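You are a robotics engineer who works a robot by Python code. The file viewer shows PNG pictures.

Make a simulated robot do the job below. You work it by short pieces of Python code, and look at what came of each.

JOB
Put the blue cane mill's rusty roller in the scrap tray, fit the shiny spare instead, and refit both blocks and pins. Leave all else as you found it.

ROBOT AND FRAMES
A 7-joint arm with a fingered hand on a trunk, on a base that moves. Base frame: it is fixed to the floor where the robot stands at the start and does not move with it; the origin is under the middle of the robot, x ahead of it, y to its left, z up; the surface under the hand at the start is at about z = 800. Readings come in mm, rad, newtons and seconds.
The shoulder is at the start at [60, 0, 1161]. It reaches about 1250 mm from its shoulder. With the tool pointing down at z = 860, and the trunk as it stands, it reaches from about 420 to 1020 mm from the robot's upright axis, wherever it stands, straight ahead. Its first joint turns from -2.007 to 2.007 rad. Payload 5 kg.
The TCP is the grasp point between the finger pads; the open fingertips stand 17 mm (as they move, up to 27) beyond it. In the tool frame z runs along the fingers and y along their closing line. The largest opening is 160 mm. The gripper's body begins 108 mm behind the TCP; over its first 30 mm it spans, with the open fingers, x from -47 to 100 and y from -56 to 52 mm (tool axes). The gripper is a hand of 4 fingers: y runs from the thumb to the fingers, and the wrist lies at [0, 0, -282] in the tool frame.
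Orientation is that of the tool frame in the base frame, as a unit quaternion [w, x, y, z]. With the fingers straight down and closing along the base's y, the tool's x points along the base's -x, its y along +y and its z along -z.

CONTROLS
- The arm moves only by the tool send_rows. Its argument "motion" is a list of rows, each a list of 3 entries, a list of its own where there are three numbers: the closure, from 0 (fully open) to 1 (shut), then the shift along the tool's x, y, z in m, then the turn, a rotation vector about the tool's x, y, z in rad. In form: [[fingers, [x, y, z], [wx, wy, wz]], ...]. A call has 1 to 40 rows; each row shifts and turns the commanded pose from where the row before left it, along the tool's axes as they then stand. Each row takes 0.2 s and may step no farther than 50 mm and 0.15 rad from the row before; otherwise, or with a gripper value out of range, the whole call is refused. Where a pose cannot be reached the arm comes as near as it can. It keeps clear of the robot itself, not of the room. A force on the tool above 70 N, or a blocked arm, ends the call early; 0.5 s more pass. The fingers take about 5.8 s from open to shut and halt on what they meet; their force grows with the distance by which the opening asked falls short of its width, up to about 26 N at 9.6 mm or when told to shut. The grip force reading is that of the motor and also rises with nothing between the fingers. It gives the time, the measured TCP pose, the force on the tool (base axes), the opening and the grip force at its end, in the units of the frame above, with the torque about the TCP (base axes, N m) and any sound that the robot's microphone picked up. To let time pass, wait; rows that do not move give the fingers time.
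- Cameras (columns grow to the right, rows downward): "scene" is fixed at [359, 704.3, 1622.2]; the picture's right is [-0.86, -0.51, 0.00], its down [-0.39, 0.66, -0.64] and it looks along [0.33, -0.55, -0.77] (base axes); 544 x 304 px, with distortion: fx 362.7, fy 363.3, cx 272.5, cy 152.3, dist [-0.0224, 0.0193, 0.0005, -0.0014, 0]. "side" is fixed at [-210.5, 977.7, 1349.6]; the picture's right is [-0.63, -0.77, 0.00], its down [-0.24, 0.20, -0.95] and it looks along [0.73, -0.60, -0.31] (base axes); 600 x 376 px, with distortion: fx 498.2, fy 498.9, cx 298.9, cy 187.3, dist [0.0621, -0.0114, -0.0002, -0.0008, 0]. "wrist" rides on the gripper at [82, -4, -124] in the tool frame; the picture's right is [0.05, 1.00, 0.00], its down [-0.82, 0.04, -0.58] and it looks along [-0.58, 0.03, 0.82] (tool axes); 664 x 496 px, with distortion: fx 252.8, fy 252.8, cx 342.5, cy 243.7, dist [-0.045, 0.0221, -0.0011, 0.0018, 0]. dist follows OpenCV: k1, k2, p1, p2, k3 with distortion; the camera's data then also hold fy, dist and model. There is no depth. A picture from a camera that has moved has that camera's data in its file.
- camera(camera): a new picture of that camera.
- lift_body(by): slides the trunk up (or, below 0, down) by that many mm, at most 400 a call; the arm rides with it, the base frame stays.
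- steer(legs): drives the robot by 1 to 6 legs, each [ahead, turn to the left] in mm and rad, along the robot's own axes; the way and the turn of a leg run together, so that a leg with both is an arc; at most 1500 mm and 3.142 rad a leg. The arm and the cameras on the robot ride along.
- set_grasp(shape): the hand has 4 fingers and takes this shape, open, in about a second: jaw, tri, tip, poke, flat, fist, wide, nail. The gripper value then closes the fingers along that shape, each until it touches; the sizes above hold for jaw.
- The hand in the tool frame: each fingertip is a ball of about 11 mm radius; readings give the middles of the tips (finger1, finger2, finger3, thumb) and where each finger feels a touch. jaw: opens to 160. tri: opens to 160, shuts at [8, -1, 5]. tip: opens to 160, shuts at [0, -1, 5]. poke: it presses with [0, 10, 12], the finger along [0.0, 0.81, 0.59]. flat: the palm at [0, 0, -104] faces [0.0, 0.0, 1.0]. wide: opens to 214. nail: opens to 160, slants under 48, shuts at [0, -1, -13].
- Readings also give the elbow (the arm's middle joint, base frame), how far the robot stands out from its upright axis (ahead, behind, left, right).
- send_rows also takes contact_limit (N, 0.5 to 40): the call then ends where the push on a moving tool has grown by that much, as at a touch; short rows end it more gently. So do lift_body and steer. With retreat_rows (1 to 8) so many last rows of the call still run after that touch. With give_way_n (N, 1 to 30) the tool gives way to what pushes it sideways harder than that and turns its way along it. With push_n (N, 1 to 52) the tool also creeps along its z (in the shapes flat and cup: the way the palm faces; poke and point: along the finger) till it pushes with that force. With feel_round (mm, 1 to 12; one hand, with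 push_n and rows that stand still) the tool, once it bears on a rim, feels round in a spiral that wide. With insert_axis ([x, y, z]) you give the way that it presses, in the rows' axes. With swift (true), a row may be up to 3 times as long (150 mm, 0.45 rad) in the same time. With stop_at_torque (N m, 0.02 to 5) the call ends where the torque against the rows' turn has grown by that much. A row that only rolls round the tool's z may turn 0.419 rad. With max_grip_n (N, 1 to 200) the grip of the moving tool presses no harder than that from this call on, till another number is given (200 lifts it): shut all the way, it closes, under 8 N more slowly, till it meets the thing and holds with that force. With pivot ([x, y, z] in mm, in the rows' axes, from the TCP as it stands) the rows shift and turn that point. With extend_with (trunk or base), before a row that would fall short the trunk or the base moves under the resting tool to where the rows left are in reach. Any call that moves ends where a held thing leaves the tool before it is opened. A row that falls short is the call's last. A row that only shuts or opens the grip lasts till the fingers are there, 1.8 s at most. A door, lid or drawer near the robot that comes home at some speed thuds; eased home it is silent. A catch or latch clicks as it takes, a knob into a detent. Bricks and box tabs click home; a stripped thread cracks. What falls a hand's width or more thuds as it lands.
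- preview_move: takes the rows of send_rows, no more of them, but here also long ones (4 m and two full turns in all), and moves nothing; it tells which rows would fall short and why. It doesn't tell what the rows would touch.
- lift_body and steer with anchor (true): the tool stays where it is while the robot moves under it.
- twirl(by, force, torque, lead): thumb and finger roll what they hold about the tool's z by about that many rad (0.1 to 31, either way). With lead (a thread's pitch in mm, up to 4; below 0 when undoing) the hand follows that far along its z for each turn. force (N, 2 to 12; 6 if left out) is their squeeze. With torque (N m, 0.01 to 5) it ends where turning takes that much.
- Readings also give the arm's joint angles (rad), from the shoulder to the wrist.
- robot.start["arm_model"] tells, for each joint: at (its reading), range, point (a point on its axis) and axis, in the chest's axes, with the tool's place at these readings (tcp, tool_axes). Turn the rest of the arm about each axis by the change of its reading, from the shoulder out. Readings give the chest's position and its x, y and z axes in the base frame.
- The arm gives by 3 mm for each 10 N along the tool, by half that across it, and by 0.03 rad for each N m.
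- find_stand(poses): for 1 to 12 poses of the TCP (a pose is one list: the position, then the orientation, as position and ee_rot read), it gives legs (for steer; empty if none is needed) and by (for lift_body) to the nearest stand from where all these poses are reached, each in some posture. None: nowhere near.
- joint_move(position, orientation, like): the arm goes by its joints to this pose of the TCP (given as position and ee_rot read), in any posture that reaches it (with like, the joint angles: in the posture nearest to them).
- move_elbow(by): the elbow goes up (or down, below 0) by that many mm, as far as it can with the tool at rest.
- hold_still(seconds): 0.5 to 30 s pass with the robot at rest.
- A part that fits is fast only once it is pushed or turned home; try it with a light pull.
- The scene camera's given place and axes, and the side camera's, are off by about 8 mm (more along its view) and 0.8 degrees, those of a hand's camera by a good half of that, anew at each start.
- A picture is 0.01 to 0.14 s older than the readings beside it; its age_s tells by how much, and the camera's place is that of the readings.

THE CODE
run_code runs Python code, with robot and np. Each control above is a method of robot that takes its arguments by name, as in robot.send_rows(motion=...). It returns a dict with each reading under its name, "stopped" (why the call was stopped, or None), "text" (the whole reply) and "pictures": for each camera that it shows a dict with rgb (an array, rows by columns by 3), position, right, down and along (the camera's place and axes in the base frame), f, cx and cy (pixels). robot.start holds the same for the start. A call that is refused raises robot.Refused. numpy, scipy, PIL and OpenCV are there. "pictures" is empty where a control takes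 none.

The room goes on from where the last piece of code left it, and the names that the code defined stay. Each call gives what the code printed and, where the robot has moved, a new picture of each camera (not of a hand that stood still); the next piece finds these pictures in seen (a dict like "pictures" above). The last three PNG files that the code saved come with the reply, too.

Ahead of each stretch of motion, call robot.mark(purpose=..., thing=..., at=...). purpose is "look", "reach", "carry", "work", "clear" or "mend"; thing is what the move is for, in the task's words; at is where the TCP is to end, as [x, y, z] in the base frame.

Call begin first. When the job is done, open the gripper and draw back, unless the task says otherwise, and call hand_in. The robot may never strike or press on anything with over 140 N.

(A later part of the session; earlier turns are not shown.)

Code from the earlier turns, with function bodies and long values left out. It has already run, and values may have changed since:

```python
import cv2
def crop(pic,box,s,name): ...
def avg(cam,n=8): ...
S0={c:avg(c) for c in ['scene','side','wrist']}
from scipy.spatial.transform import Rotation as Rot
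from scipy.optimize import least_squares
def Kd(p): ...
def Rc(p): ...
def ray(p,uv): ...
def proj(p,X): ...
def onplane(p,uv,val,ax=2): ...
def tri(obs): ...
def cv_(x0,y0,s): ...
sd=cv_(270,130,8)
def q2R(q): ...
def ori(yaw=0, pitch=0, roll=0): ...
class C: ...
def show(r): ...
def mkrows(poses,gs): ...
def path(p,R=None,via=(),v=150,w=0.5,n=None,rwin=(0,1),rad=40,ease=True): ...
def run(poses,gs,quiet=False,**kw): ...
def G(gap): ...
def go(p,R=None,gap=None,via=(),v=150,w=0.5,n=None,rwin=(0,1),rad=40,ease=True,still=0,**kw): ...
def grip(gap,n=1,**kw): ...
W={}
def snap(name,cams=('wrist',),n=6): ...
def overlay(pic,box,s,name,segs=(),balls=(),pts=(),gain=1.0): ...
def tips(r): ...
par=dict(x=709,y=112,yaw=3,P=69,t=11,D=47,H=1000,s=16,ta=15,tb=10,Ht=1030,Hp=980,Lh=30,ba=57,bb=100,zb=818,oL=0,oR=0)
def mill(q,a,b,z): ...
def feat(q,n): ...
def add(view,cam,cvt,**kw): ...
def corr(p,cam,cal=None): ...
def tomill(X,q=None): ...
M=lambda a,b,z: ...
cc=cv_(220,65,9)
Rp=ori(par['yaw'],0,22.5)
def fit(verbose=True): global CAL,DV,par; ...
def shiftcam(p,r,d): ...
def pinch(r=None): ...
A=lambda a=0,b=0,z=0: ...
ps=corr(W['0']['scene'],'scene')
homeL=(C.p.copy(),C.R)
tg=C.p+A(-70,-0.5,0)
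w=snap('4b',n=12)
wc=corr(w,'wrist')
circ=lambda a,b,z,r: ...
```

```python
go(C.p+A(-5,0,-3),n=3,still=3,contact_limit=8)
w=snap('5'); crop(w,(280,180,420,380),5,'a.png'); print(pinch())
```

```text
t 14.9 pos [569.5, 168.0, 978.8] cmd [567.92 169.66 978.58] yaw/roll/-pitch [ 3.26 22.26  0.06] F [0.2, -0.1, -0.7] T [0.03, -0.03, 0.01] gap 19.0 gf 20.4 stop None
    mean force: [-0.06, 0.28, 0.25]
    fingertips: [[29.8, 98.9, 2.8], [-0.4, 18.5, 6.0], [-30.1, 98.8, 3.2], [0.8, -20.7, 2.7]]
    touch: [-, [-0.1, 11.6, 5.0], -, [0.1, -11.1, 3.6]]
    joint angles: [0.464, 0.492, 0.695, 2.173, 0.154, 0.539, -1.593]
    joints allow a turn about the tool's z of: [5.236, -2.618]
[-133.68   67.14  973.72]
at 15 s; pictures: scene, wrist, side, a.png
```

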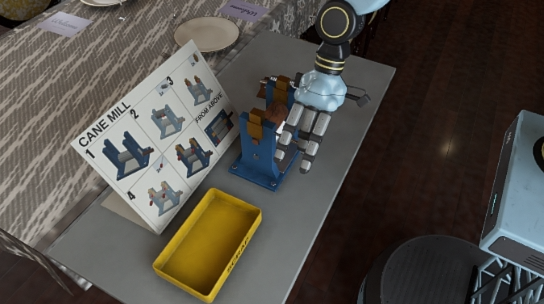

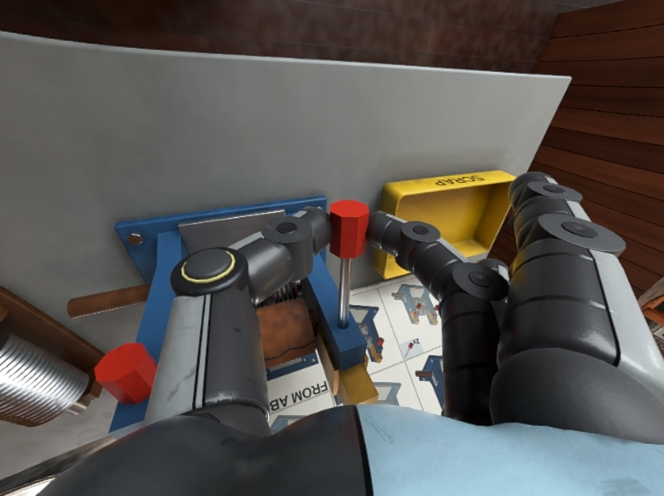

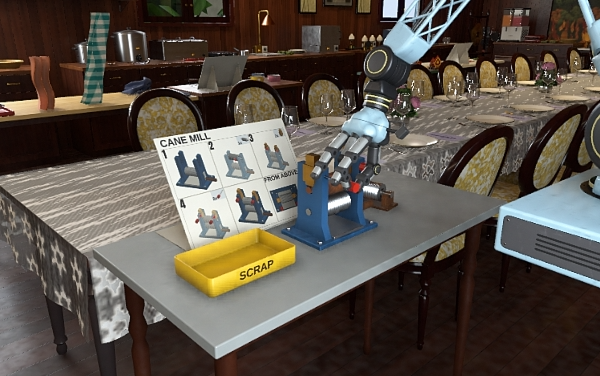

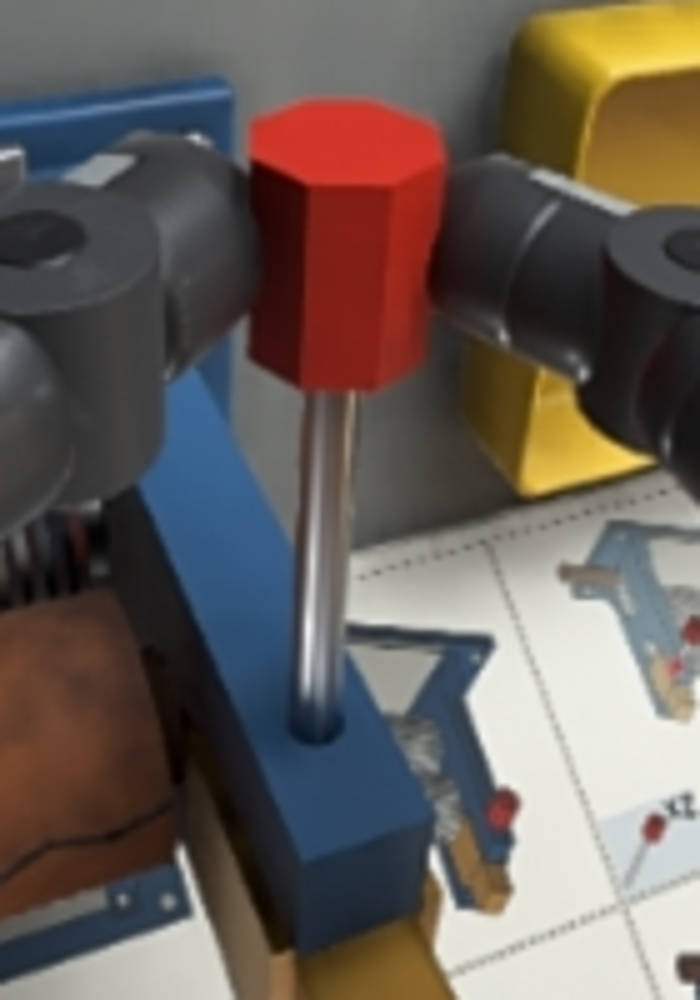

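```python
outL=(C.p.copy(),C.R)
robot.mark(purpose="clear",thing="left pin",at=C.p.tolist())
grip(42)
w=snap('6'); crop(w,(280,180,420,380),5,'a.png'); print(pinch())
```

```text
t 16.6 pos [569.4, 168.1, 978.8] cmd [567.92 169.66 978.58] yaw/roll/-pitch [ 3.23 22.26  0.18] F [-0.3, -0.3, -0.1] T [0.0, 0.0, 0.01] gap 42.1 gf 0.0 stop None
    mean force: [-0.02, -0.14, -0.17]
    fingertips: [[29.9, 121.6, -12.5], [0.0, 31.1, 6.4], [-30.0, 121.7, -12.1], [0.1, -34.6, 4.3]]
    joint angles: [0.464, 0.492, 0.695, 2.173, 0.154, 0.541, -1.593]
    joints allow a turn about the tool's z of: [5.236, -2.618]
[-133.79   67.24  973.72]
at 17 s; pictures: scene, wrist, side, a.png
```

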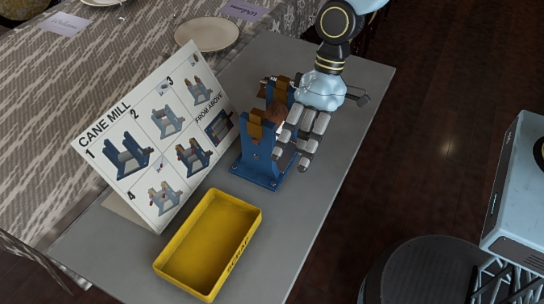

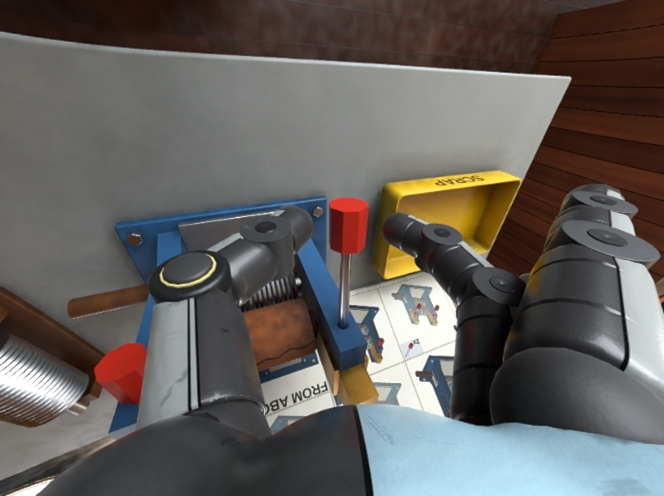

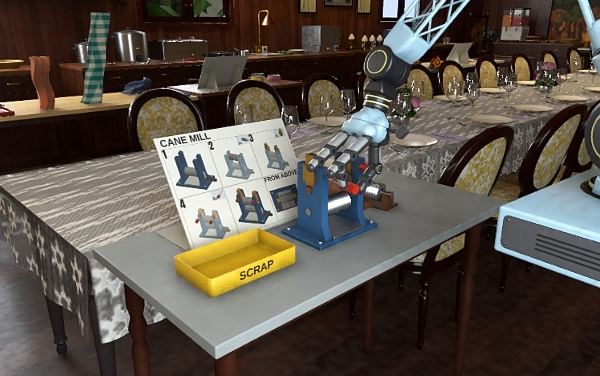

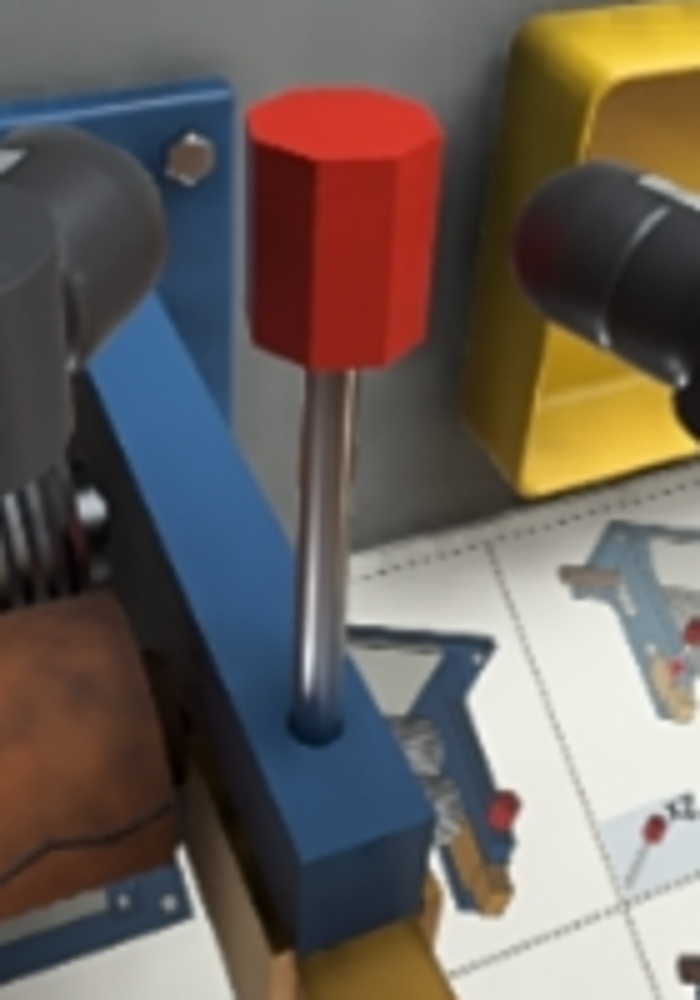

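```python
tg=homeL[0]+A(0,-2*par['P']-0.3,0)
robot.mark(purpose="reach",thing="right pin",at=tg.tolist())
go(tg,Rp,gap=44,via=[C.p+Rp.apply([0,0,-48]),tg+Rp.apply([8,0,-48])],v=130,rad=28)
w=snap('7',('wrist','scene','side')); overlay(corr(w,'wrist'),(260,170,430,380),5,'a.png',balls=tips(C.last),pts=[feat(par,k) for k in ['pR','cRNo','cRNi','tRNo','tRNi','tRFo','tRFi']],gain=1.3); print(pinch())
crop(W['7']['side']['rgb'],(280,120,400,220),9,'b.png')
```

```text
t 19.4 pos [651.9, 35.9, 981.4] cmd [650.64  36.13 981.58] yaw/roll/-pitch [ 3.23 22.38  0.18] F [0.0, -0.1, 1.2] T [0.0, -0.03, 0.02] gap 43.5 gf 0.0 stop None
    fingertips: [[29.8, 124.0, -14.9], [-0.4, 33.2, 6.4], [-29.2, 124.3, -14.8], [0.1, -34.6, 4.3]]
    joint angles: [0.616, 0.599, 0.635, 1.96, 0.07, 0.733, -1.742]
    joints allow a turn about the tool's z of: [5.411, -2.269]
[-58.94 -69.42 976.32]
at 19 s; pictures: scene, wrist, side, a.png, b.png
```

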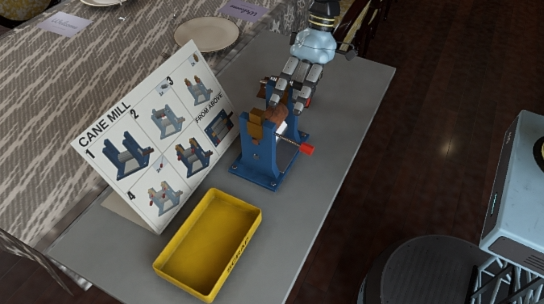

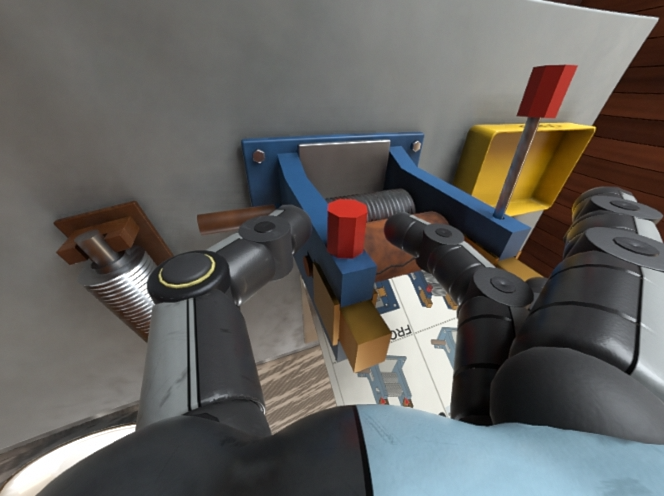

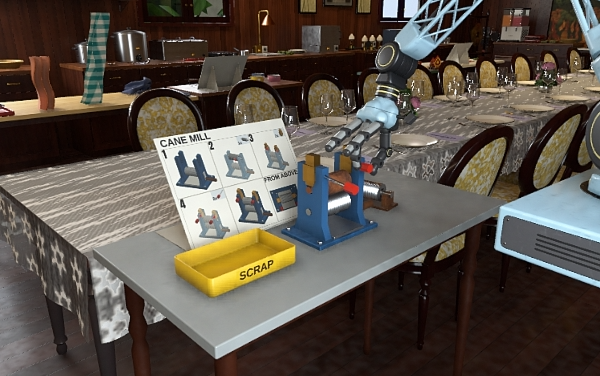

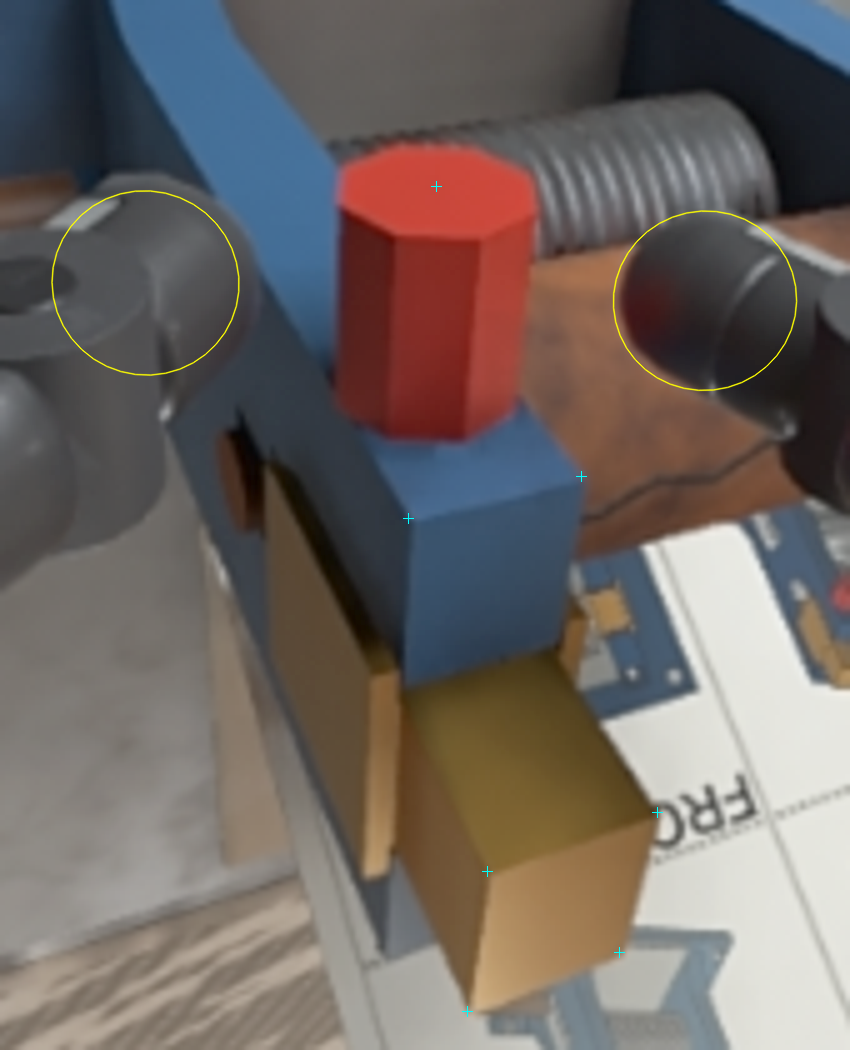

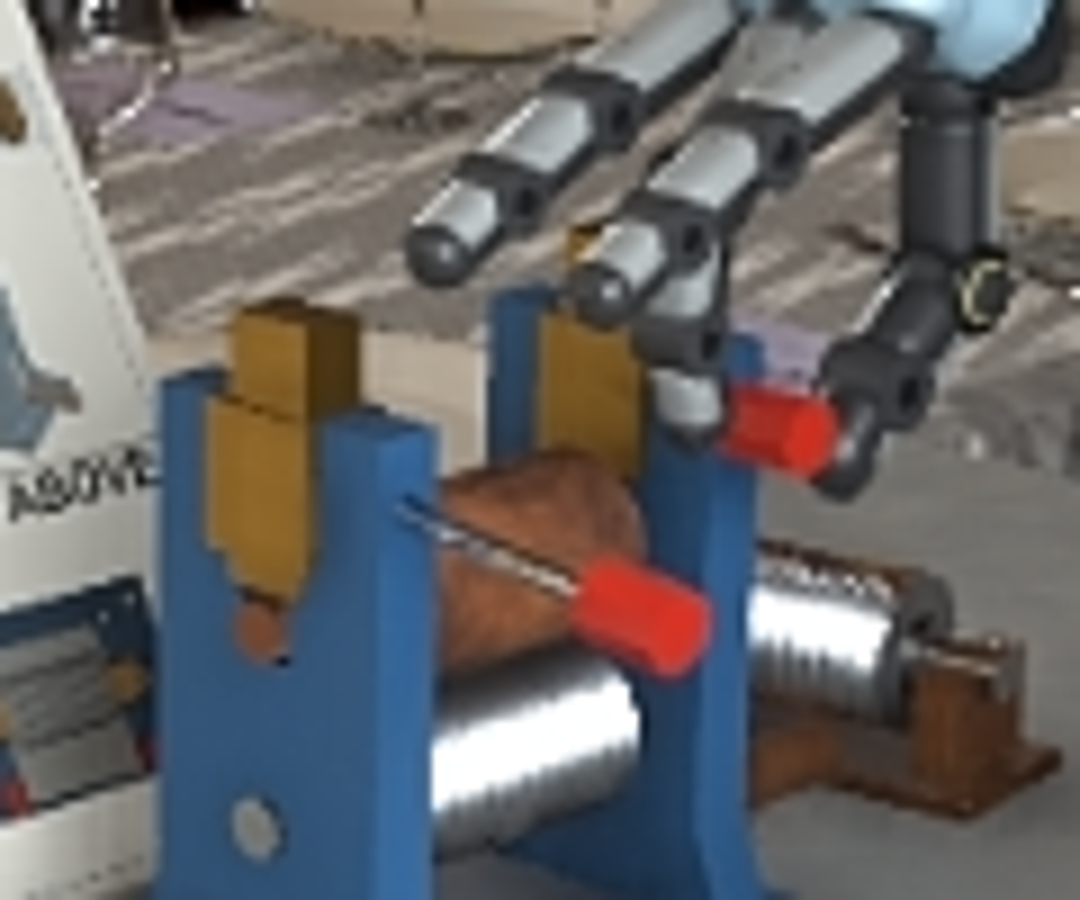

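```python
from scipy.spatial import ConvexHull
def redcontour(pic,near,s=6,half=45):
    x0,y0=int(max(0,near[0]-half)),int(max(0,near[1]-half))
    im=pic['rgb'][y0:int(near[1]+half),x0:int(near[0]+half)].astype(np.float32)
    im=cv2.resize(im,None,fx=s,fy=s,interpolation=cv2.INTER_CUBIC)
    m=((im[...,0]>2.3*im[...,1])&(im[...,0]>2.0*im[...,2])&(im[...,0]>45)).astype(np.uint8)
    m=cv2.morphologyEx(m,cv2.MORPH_OPEN,np.ones((7,7)))
    cs,_=cv2.findContours(m,cv2.RETR_EXTERNAL,cv2.CHAIN_APPROX_NONE); c=max(cs,key=cv2.contourArea)[::4,0]
    return (c+.5)/s-.5+[x0,y0]
def pinverts(S,x,Rr=11.9,L=28.5):
    d,pit,yw,ro=x[:4]; R=Rot.from_euler('ZYX',[par['yaw']+yw,-pit,ro],degrees=True); o=M(-par['D'],S*par['P'],par['Hp']-.3)
    return np.array([o+R.apply([-d-l,Rr*np.cos(t),Rr*np.sin(t)]) for l in(0,L) for t in np.arange(8)*np.pi/4])
def fitpin(S,pics,x0=(75,4,0,0)):
    cs=[redcontour(p,proj(p,pinverts(S,x0).mean(0))[0],half=(55 if p['f']<300 else 14)) for p in pics]
    def res(x):
        o=[]
        for p,c in zip(pics,cs):
            e=ConvexHull(proj(p,pinverts(S,x))).equations; o.append((c@e[:,:2].T+e[:,2]).max(1)+x[4])
        return np.concatenate(o+[[(x[4]-.5)*10]])
    s=min((least_squares(res,np.r_[x0[:3],ro,.5],loss='soft_l1',f_scale=.5) for ro in(-15,0,15)),key=lambda s:s.cost)
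    print('pin',S,'out,pitch,yaw,roll,bias',s.x,'rms',np.sqrt((s.fun**2).mean()).round(2),'head',tomill(pinverts(S,s.x).mean(0))); return s.x
cam=lambda v,c='wrist':corr(W[v][c],c)
for v in '4567': fitpin(1,[cam(v)])
fitpin(1,[cam('7'),cam('7','scene'),cam('7','side')])
crop(W['7']['wrist'],(470,50,600,260),5,'a.png')
```

```text
pin 1 out,pitch,yaw,roll,bias [69.76  0.36 -2.41 -0.24  0.56] rms 1.55 head [-128.6    72.64  976.03]
pin 1 out,pitch,yaw,roll,bias [74.98  1.58 -1.24 -1.36  0.87] rms 1.64 head [-133.84   71.04  974.11]
pin 1 out,pitch,yaw,roll,bias [74.67  4.91 -2.47 -6.45  0.52] rms 0.51 head [-133.17   72.93  968.96]
pin 1 out,pitch,yaw,roll,bias [74.15  5.35 -2.93 28.67  1.18] rms 0.49 head [-132.56   73.61  968.32]
pin 1 out,pitch,yaw,roll,bias [74.01  4.97 -2.61 -8.89  0.8 ] rms 0.41 head [-132.5    73.12  968.92]
at 19 s; pictures: a.png
```

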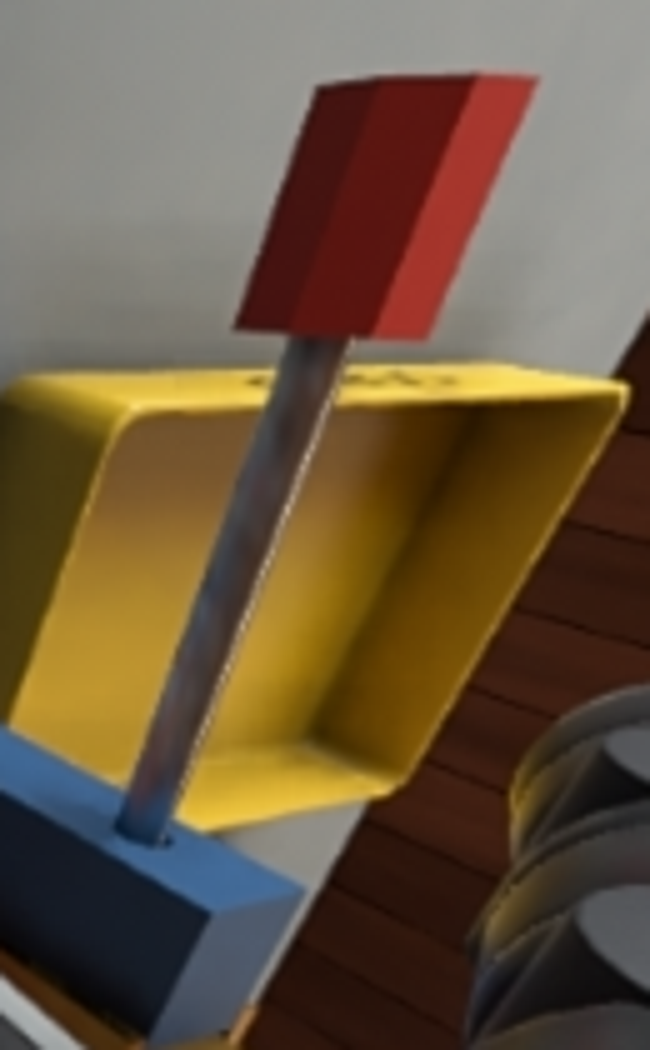

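```python
add('7','wrist',cv_(260,170,5),cRNo=(410,519),cRNi=(581,478),tRNo=(488,871),tRNi=(658,812),tRFo=(470,1011),tRFi=(621,953),pR=(437,191))
add('7','wrist',cv_(470,50,5),cLNi=(211,912),cLNo=(306,887))
grip(0,max_grip_n=20)
homeR=(C.p.copy(),C.R)
if 17<C.last['finger_gap']<23:
    tg=C.p+A(-75,0,-5)
    robot.mark(purpose="work",thing="right pin",at=tg.tolist())
    go(tg,via=[C.p+A(-69,0,0)],rad=4,v=35,still=2,contact_limit=18)
w=snap('8'); crop(w,(280,180,420,380),5,'a.png'); print(pinch())
```

```text
t 21.3 pos [652.0, 35.7, 981.7] cmd [650.64  36.13 981.58] yaw/roll/-pitch [ 3.26 22.37  0.06] F [-0.2, -0.4, 0.2] T [-0.05, 0.04, -0.02] gap 19.0 gf 19.9 stop None
    mean force: [0.04, -0.19, 0.05]
    fingertips: [[29.6, 113.3, -6.0], [0.3, 18.4, 5.5], [-29.8, 112.7, -6.0], [0.3, -20.9, 4.4]]
    touch: [-, [0.3, 11.4, 5.8], -, [0.2, -10.5, 3.8]]
    joint angles: [0.618, 0.597, 0.635, 1.96, 0.07, 0.733, -1.742]
    joints allow a turn about the tool's z of: [5.411, -2.269]
t 25.4 pos [577.1, 32.4, 976.5] cmd [575.77  31.87 976.58] yaw/roll/-pitch [ 3.38 22.4   0.03] F [0.2, 0.0, 0.5] T [0.02, -0.06, 0.05] gap 18.9 gf 19.8 stop None
    mean force: [0.26, 0.4, 0.79]
    fingertips: [[30.7, 97.7, 4.0], [0.3, 18.4, 5.5], [-30.0, 97.6, 4.7], [-0.5, -19.5, 2.7]]
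    touch: [-, [0.2, 10.9, 5.0], -, [-0.1, -11.0, 3.6]]
    joint angles: [0.719, 0.511, 0.691, 2.15, 0.115, 0.644, -1.808]
    joints allow a turn about the tool's z of: [5.585, -2.269]
[-133.81  -68.66  971.42]
at 25 s; pictures: scene, wrist, side, a.png
```

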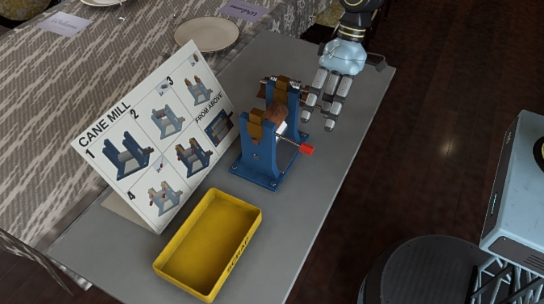

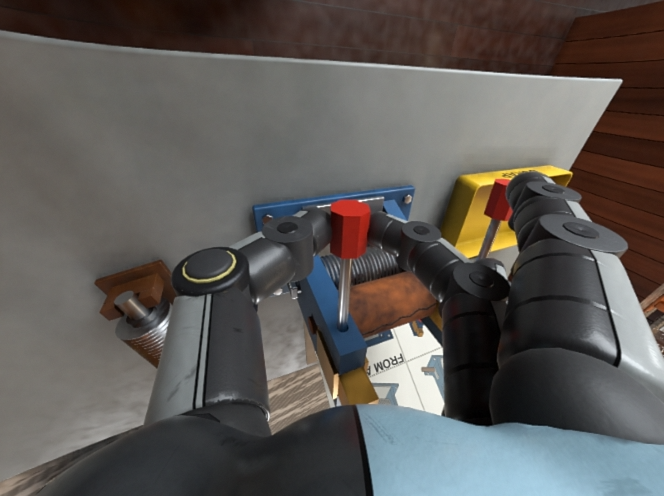

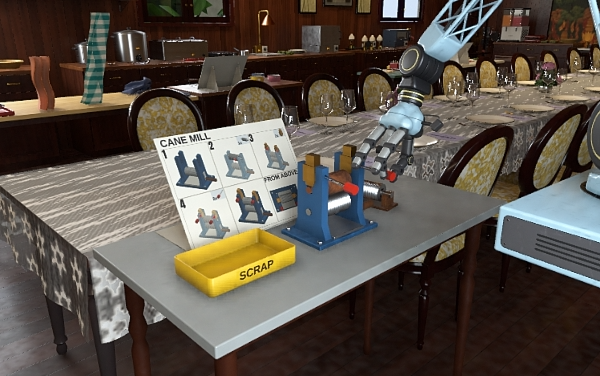

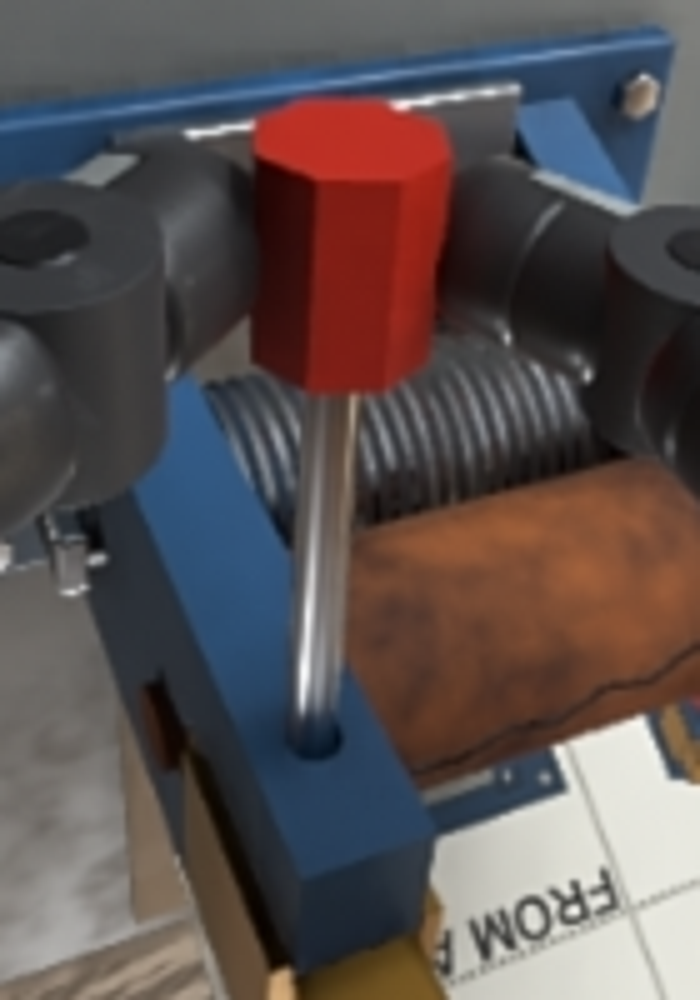

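```python
outR=(C.p.copy(),C.R)
robot.mark(purpose="clear",thing="right pin",at=C.p.tolist())
grip(44,quiet=True)
snap('9'); fitpin(-1,[cam('9')])
fit()
p0=cam('0')
for n,uv in dict(tabNR=(106,33),edge=(400,31),edge2=(660,20),far=(300,298),cr1=(312,175),cr2=(347,168),cr3=(360,245),board=(424,231),board2=(411,293)).items(): print(n,onplane(p0,uv,800))
Rb=ori(par['yaw'])
tg=M(0,-par['P'],1015)-Rb.apply([0,-.5,4.5])+A(-.8,0,0)
robot.mark(purpose="reach",thing="right block",at=tg.tolist())
go(tg,Rb,gap=44,via=[C.p+Rp.apply([0,0,-60]),tg+A(-25,0,32)],v=120,rad=30,rwin=(.2,.85))
w=snap('10'); overlay(corr(w,'wrist'),(260,120,430,330),5,'a.png',balls=tips(C.last),pts=[feat(par,k) for k in ['cRNo','cRNi','tRNo','tRNi','tRFo','tRFi']],gain=1.3); print(pinch())
```

```text
pin -1 out,pitch,yaw,roll,bias [75.54  4.89 -2.86 -5.92  0.51] rms 0.58 head [-134.01  -64.64  968.91]
{'x': (706.7, 0.7), 'y': (109.4, 0.6), 'yaw': (3.3, 0.1), 'P': (69.1, 0.2), 't': (10.9, 0.1), 'D': (44.7, 0.2), 'H': (999.0, 0.7), 's': (17.0, 0.2), 'ta': (14.9, 0.1), 'tb': (10.9, 0.1), 'Ht': (1025.2, 0.7), 'Hp': (977.1, 0.8), 'Lh': (28.6, 0.3), 'ba': (60.3, 0.4), 'bb': (100.6, 0.4), 'zb': (815.5, 1.3), 'oL': (0.0, 1.0), 'oR': (-0.0, 1.0)}
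{'wrist': array([-4.03,  2.32, -0.49, -0.08, -0.05, -0.18]), 'scene': array([ 2.66, -1.89, 11.06, -0.23, -0.42,  0.12]), 'side': array([ 2.76,  4.1 ,  6.63,  0.31, -0.09, -0.19])}
{'0': array([ 0.04, -0.14, -0.08, -0.09,  0.07, -0.  ]), '1': array([ 0.3 ,  0.78,  0.04,  0.15, -0.  ,  0.11]), '2': array([-0.46, -0.57,  0.17,  0.03,  0.03, -0.06]), '7': array([-0.09, -0.1 , -0.02, -0.04, -0.  , -0.1 ])}
rms 0.25729652750516
('0', 'scene', 'cLSo') [-1.34 -0.63]
('1', 'wrist', 'f3') [1.22 0.18]
tabNR [ 521.98 -476.33  800.  ]
edge [498.06 -54.89 800.  ]
edge2 [477.79 299.27 800.  ]
far [1058.23 -223.43  800.  ]
cr1 [ 717.95 -184.27  800.  ]
cr2 [ 701.41 -118.63  800.  ]
cr3 [876.7  -78.61 800.  ]
board [832.6   58.23 800.  ]
board2 [1025.77   69.78  800.  ]
t 29.7 pos [711.5, 39.8, 1020.7] cmd [ 709.89   40.89 1019.5 ] yaw/roll/-pitch [ 3.21 -0.12 -0.11] F [1.1, -0.3, 0.1] T [-0.02, 0.01, 0.03] gap 43.4 gf 0.1 stop None
    fingertips: [[30.3, 121.5, -13.1], [-0.3, 32.0, 6.7], [-30.1, 122.2, -13.3], [0.8, -34.6, 3.7]]
    joint angles: [0.293, 0.546, 0.466, 1.796, -0.311, 0.869, -1.311]
    joints allow a turn about the tool's z of: [5.411, -2.269]
[   0.75  -70.98 1015.7 ]
at 30 s; pictures: scene, wrist, side, a.png
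```

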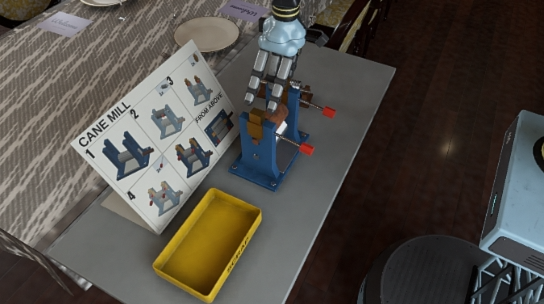

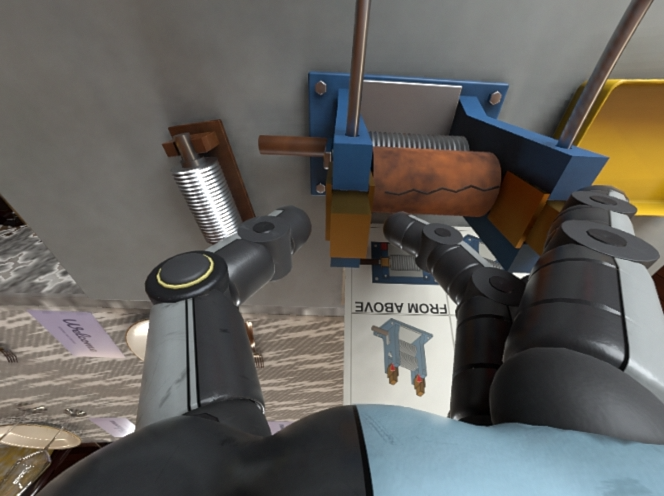

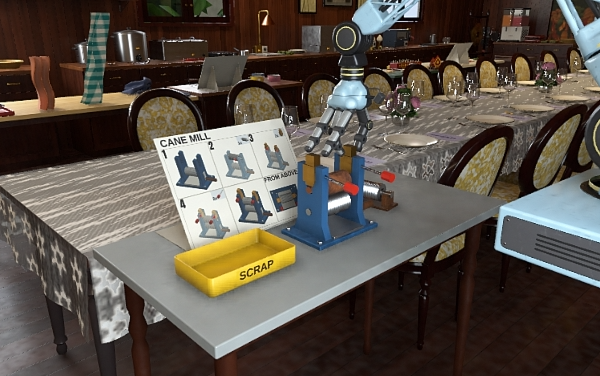

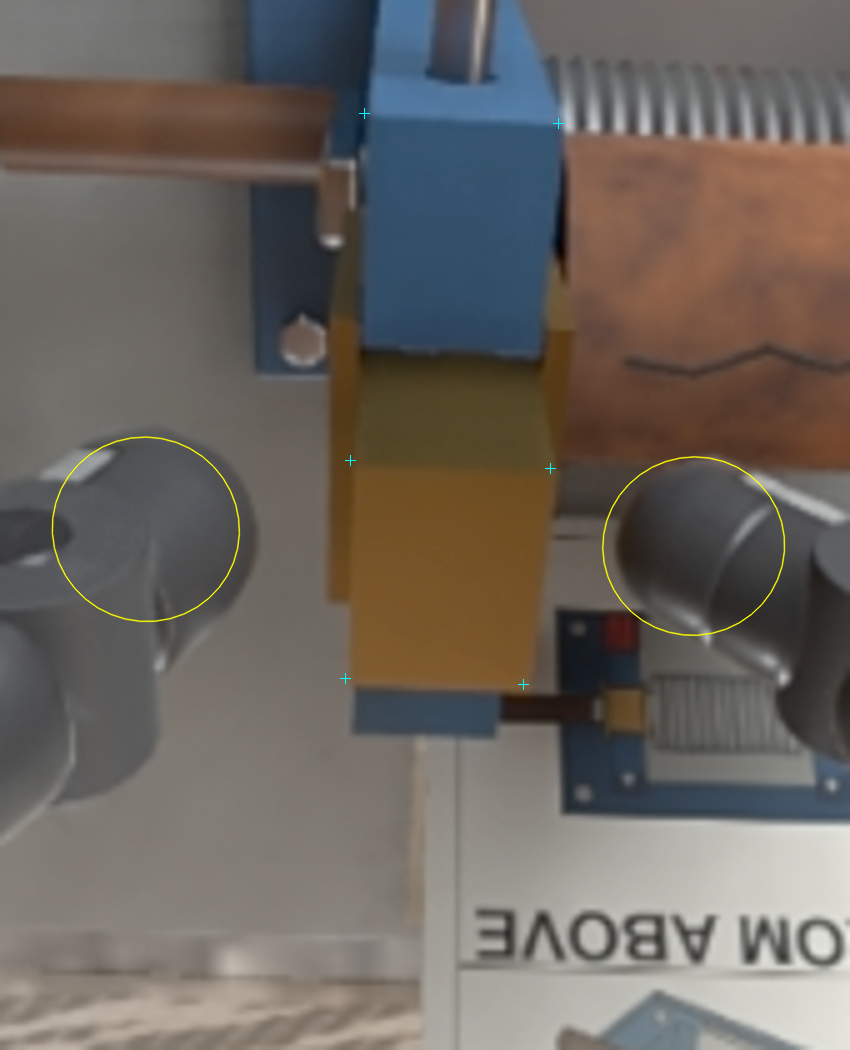

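```python
add('10','wrist',cv_(260,120,5),cRNo=(369,115),cRNi=(560,125),cRSo=(362,346),cRSi=(541,356),cRFo=(353,733),cRFi=(497,737))
go(C.p+A(0,1.3,0),gap=0,n=2,still=4,max_grip_n=20)
snap('11'); blkR=(C.p.copy(),C.R)
if 17<C.last['finger_gap']<23:
    robot.mark(purpose="carry",thing="right block",at=[590,-215,875])
    go(C.p+A(0,0,72),v=35,still=2,contact_limit=10)
w=snap('12',('wrist','side','scene')); crop(w,(280,100,420,300),5,'a.png'); print(pinch())
crop(W['12']['side']['rgb'],(300,90,400,200),9,'b.png')
```

```text
t 32.6 pos [710.7, 40.9, 1019.4] cmd [ 709.81   42.19 1019.5 ] yaw/roll/-pitch [ 3.21 -0.12 -0.23] F [-0.4, -0.3, -1.3] T [-0.03, 0.0, -0.02] gap 17.1 gf 20.0 stop None
    mean force: [0.78, -0.62, -0.04]
    fingertips: [[29.9, 102.0, 3.0], [-0.2, 18.3, 6.6], [-29.6, 100.1, 2.9], [-0.3, -20.2, 4.9]]
    touch: [-, [0.5, 9.9, 5.8], -, [-0.6, -12.1, 3.4]]
    joint angles: [0.29, 0.546, 0.466, 1.798, -0.311, 0.867, -1.307]
    joints allow a turn about the tool's z of: [5.411, -2.269]
t 36.4 pos [710.9, 42.7, 1091.8] cmd [ 709.81   42.19 1091.5 ] yaw/roll/-pitch [ 3.21 -0.   -0.11] F [0.2, 0.1, -4.6] T [0.02, -0.03, -0.02] gap 17.1 gf 20.1 stop None
    mean force: [0.05, 0.35, -4.91]
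    fingertips: [[30.1, 95.2, 3.3], [-0.2, 18.3, 6.6], [-30.3, 94.1, 3.9], [-0.3, -20.2, 4.9]]
    touch: [-, [0.5, 10.0, 6.0], -, [0.5, -11.3, 4.7]]
    joint angles: [0.314, 0.468, 0.497, 1.744, -0.258, 0.993, -1.347]
    joints allow a turn about the tool's z of: [5.411, -2.269]
[   0.32  -68.04 1086.8 ]
at 36 s; pictures: scene, wrist, side, a.png, b.png
```

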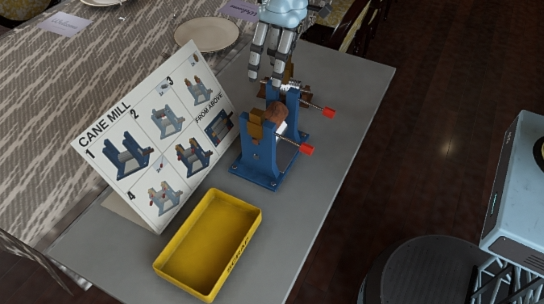

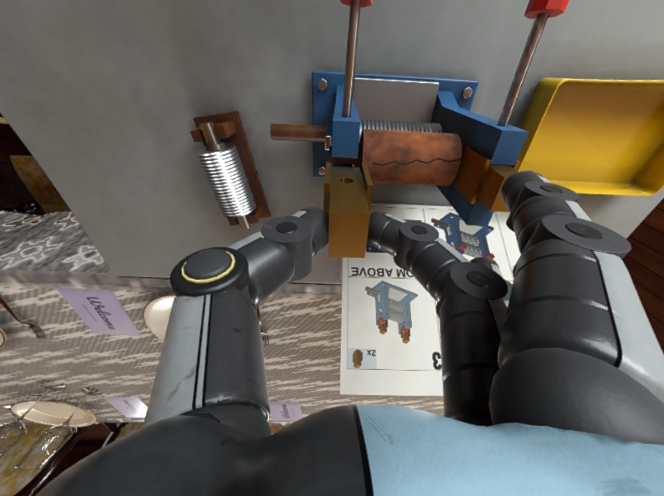

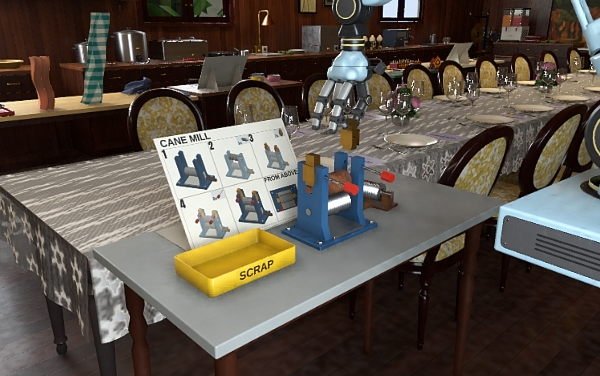

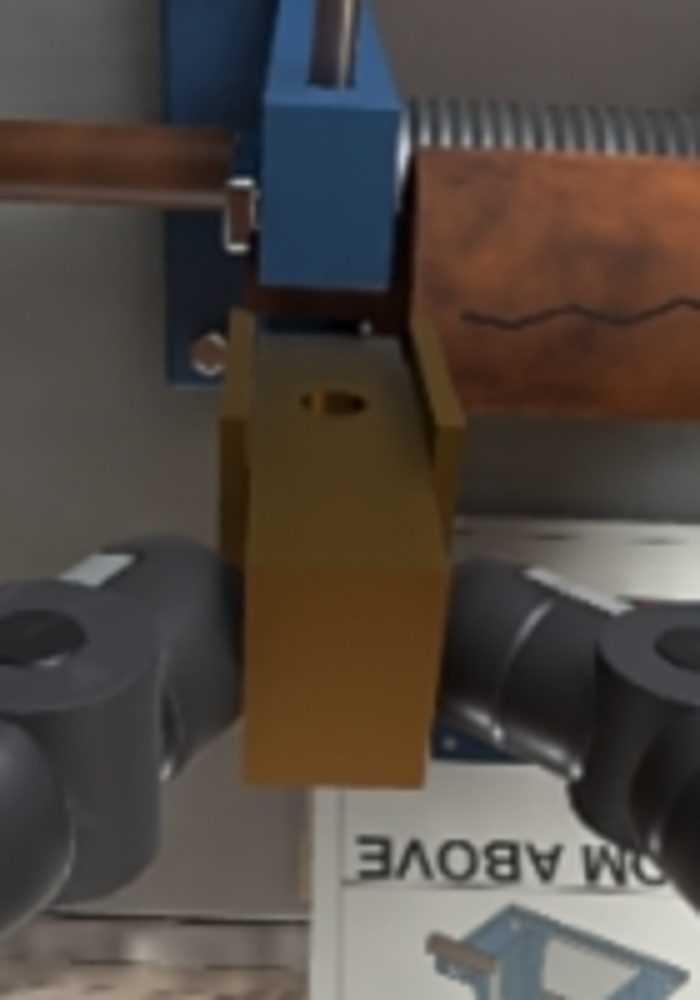

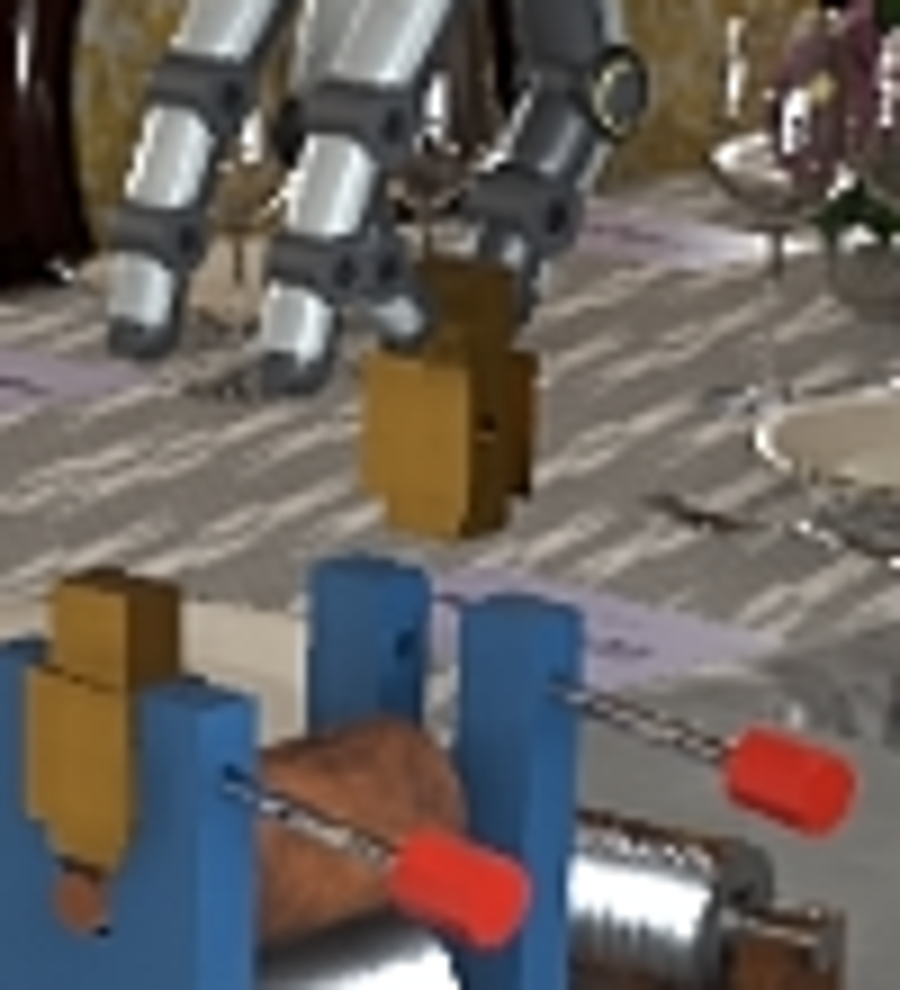

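```python
def onb(p,uv,b):
    o,v=ray(p,uv); o2=tomill(o); v2=tomill(o+v)-o2; return o2+v2*(b-o2[1])/v2[1]
c_=cv_(300,90,9)
for uv in [(456,540),(392,528),(470,366),(470,505),(362,490)]: print(onb(cam('12','side'),c_(*uv),-par['P']+(11 if uv[1]>520 else 16)))
print('journal',onb(cam('12','side'),c_(80,902),par['P']+12))
print('low axle',onb(cam('0','side'),sd(307,655),par['P']+12))
spotR=np.array([600,-215,0.])
robot.mark(purpose="carry",thing="right block",at=[600,-215,876])
go(spotR+[0,0,888],via=[[625,-170,1085],spotR+[0,0,960]],v=170,rad=70)
go(spotR+[0,0,868],v=10,ease=False,contact_limit=4)
w=snap('13',('wrist','side')); crop(w,(280,100,420,300),5,'a.png'); crop(W['13']['side']['rgb'],(350,130,470,230),8,'b.png')
```

```text
[ -13.47  -58.09 1017.21]
[  11.9   -58.09 1016.23]
[ -21.05  -53.09 1071.03]
[ -22.8   -53.09 1030.27]
[  19.79  -53.09 1027.29]
journal [  1.09  81.09 933.68]
low axle [  2.72  81.09 874.17]
t 40.3 pos [600.1, -214.9, 887.1] cmd [ 600. -215.  888.] yaw/roll/-pitch [ 3.21 -0.11  0.12] F [0.0, 1.3, -4.5] T [0.0, 0.01, 0.01] gap 17.1 gf 19.5 stop None
    fingertips: [[30.1, 95.2, 3.3], [-0.2, 18.3, 6.6], [-30.3, 94.1, 3.9], [-0.3, -20.2, 4.9]]
    touch: [-, [0.1, 10.6, 5.6], -, [0.3, -12.5, 4.5]]
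    joint angles: [0.632, 0.62, 0.311, 2.028, -0.354, 0.546, -1.696]
    joints allow a turn about the tool's z of: [5.934, -1.92]
t 42.6 pos [601.5, -215.6, 875.0] cmd [ 601.5 -215.6  875. ] yaw/roll/-pitch [ 3.21 -0.11  0.12] F [-0.3, 0.6, -4.4] T [0.03, -0.03, -0.03] gap 17.1 gf 19.9 stop stopped in row 9: the force on the tool changed by as much as was asked; the commanded pose now lies on the row's line, as far along as the tool got
    fingertips: [[30.1, 95.2, 3.3], [-0.2, 18.3, 6.6], [-30.3, 94.1, 3.9], [-0.3, -20.2, 4.9]]
    touch: [-, [0.5, 10.1, 5.9], -, [0.0, -12.1, 3.9]]
    joint angles: [0.621, 0.644, 0.3, 2.026, -0.367, 0.525, -1.686]
    joints allow a turn about the tool's z of: [5.934, -1.92]
    stopped in row 9: the force on the tool changed by as much as was asked; the commanded pose now lies on the row's line, as far along as the tool got
at 43 s; pictures: scene, wrist, side, a.png, b.png
```

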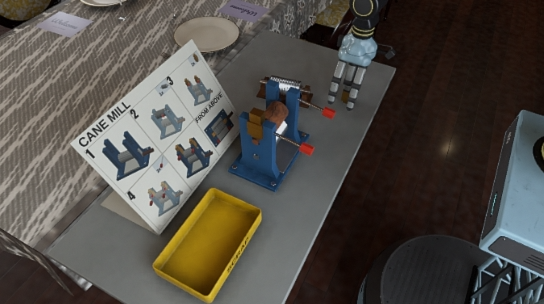

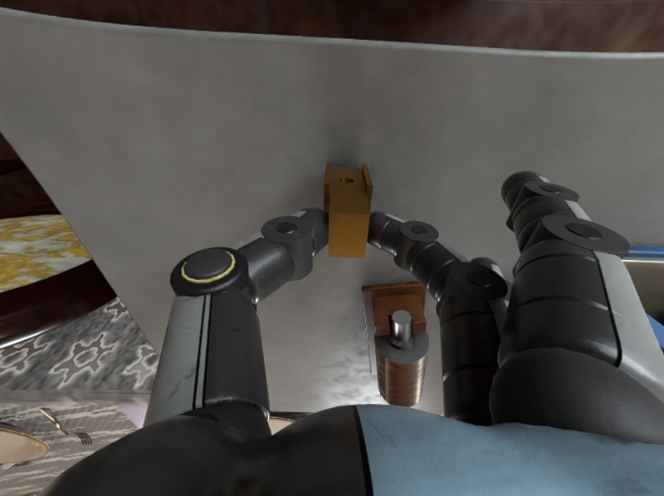

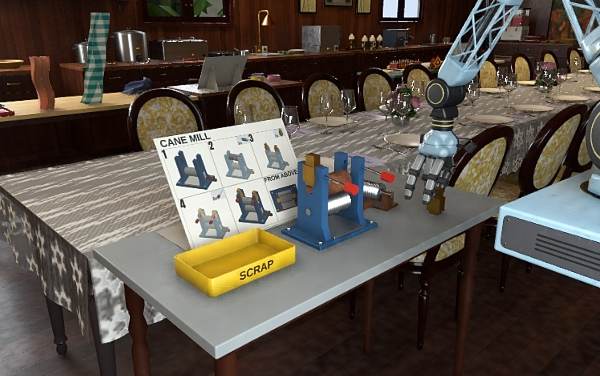

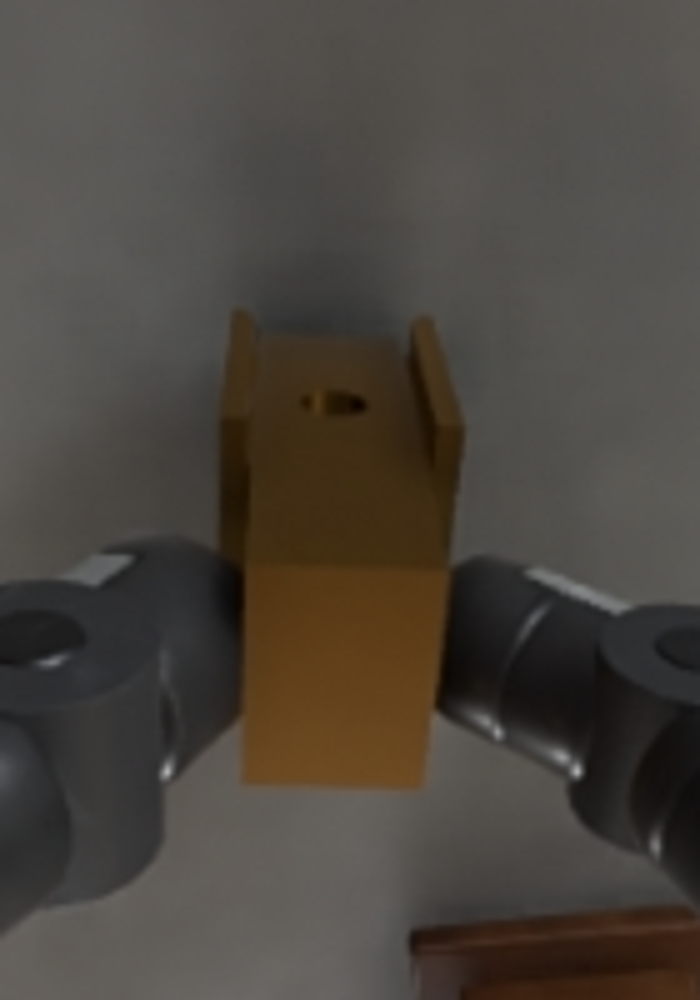

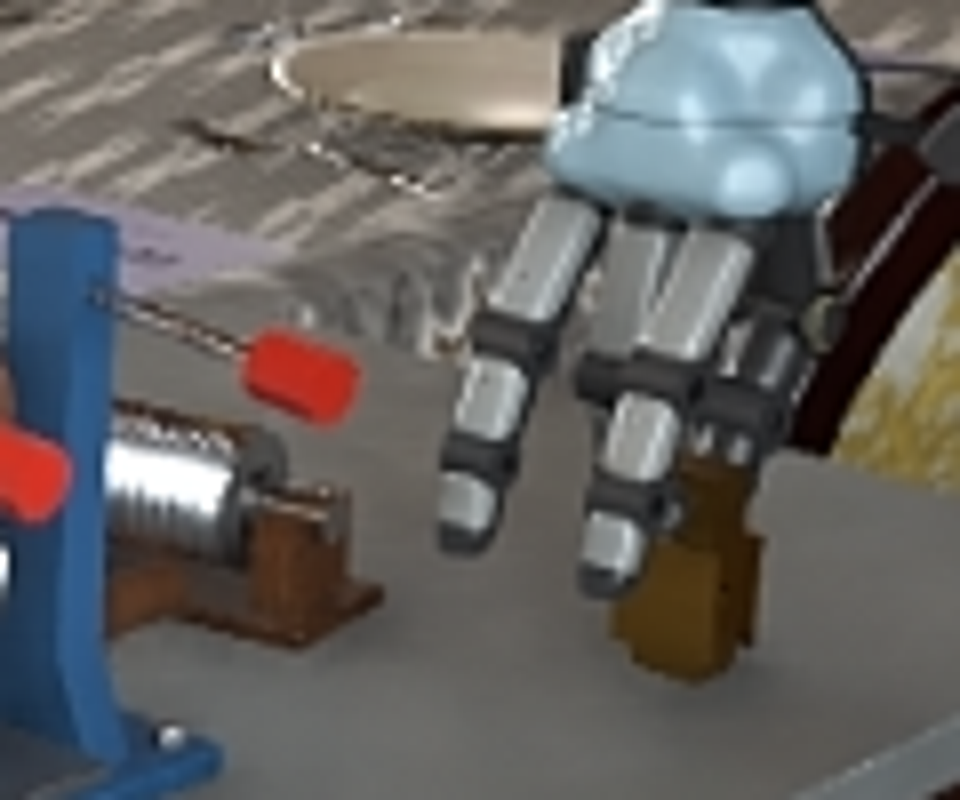

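```python
import re
def run(poses,gs,quiet=False,**kw):
    p0=C.p.copy()
    r=robot.send_rows(motion=mkrows(poses,gs),**kw)
    C.g=gs[-1]; C.last=r; m=np.array(r['position'],float)
    if r['stopped']:
        k=re.search(r'row (\d+)',r['stopped'])
        if k and "row's line" in r['stopped']:
            i=int(k.group(1))-1; a=p0 if i==0 else poses[i-1][0]; d=poses[i][0]-a; n=np.linalg.norm(d)
            C.p=a+d*((m-a)@d)/n**2 if n>1e-6 else m; C.R=poses[i][1]
        else: C.p=m; C.R=q2R(r['ee_rot'])
    elif 'push_n' in kw or 'give_way_n' in kw: C.p=m; C.R=q2R(r['ee_rot'])
    else: C.p,C.R=poses[-1]
    if not quiet or r['stopped']: show(r)
    return r
C.p=np.array([600,-215,875.]); C.R=Rb
robot.mark(purpose="clear",thing="right block",at=[600,-215,930])
go(C.p+[0,0,-.8],gap=44,n=1,still=4); setR=(C.p.copy(),C.R)
w=snap('14'); crop(w,(280,100,420,300),5,'a.png')
tg=blkR[0]+A(0,2*par['P'],0)
robot.mark(purpose="reach",thing="left block",at=tg.tolist())
go(tg,via=[[600,-215,1075],tg+[0,0,55]],v=190,rad=60)
w=snap('15',('wrist','scene','side')); overlay(corr(w,'wrist'),(260,120,430,330),5,'b.png',balls=tips(C.last),pts=[feat(par,k) for k in ['cLNo','cLNi','tLNo','tLNi','tLFo','tLFi']],gain=1.3); print(pinch())
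```

```text
t 44.8 pos [601.6, -215.6, 874.8] cmd [ 600.  -215.   874.2] yaw/roll/-pitch [ 3.21 -0.11  0.12] F [0.1, 0.0, 0.9] T [0.02, 0.01, 0.01] gap 43.1 gf 0.1 stop None
    mean force: [0.36, -0.05, -0.01]
    fingertips: [[29.9, 125.3, -15.3], [1.0, 32.7, 6.7], [-29.9, 123.8, -14.5], [-0.6, -35.1, 4.6]]
    joint angles: [0.62, 0.644, 0.298, 2.026, -0.367, 0.524, -1.684]
    joints allow a turn about the tool's z of: [5.934, -1.92]
t 49.5 pos [702.0, 181.5, 1017.9] cmd [ 701.83  180.13 1019.5 ] yaw/roll/-pitch [ 3.21 -0.11  0.12] F [0.4, -0.1, -0.6] T [-0.04, 0.04, 0.01] gap 43.1 gf 0.0 stop None
    fingertips: [[29.9, 125.3, -15.3], [1.0, 32.7, 6.7], [-29.9, 123.8, -14.5], [-0.6, -35.1, 4.6]]
    joint angles: [0.077, 0.578, 0.475, 1.751, -0.326, 0.897, -1.089]
    joints allow a turn about the tool's z of: [5.236, -2.443]
[  -0.57   71.03 1012.9 ]
at 50 s; pictures: scene, wrist, side, a.png, b.png
```

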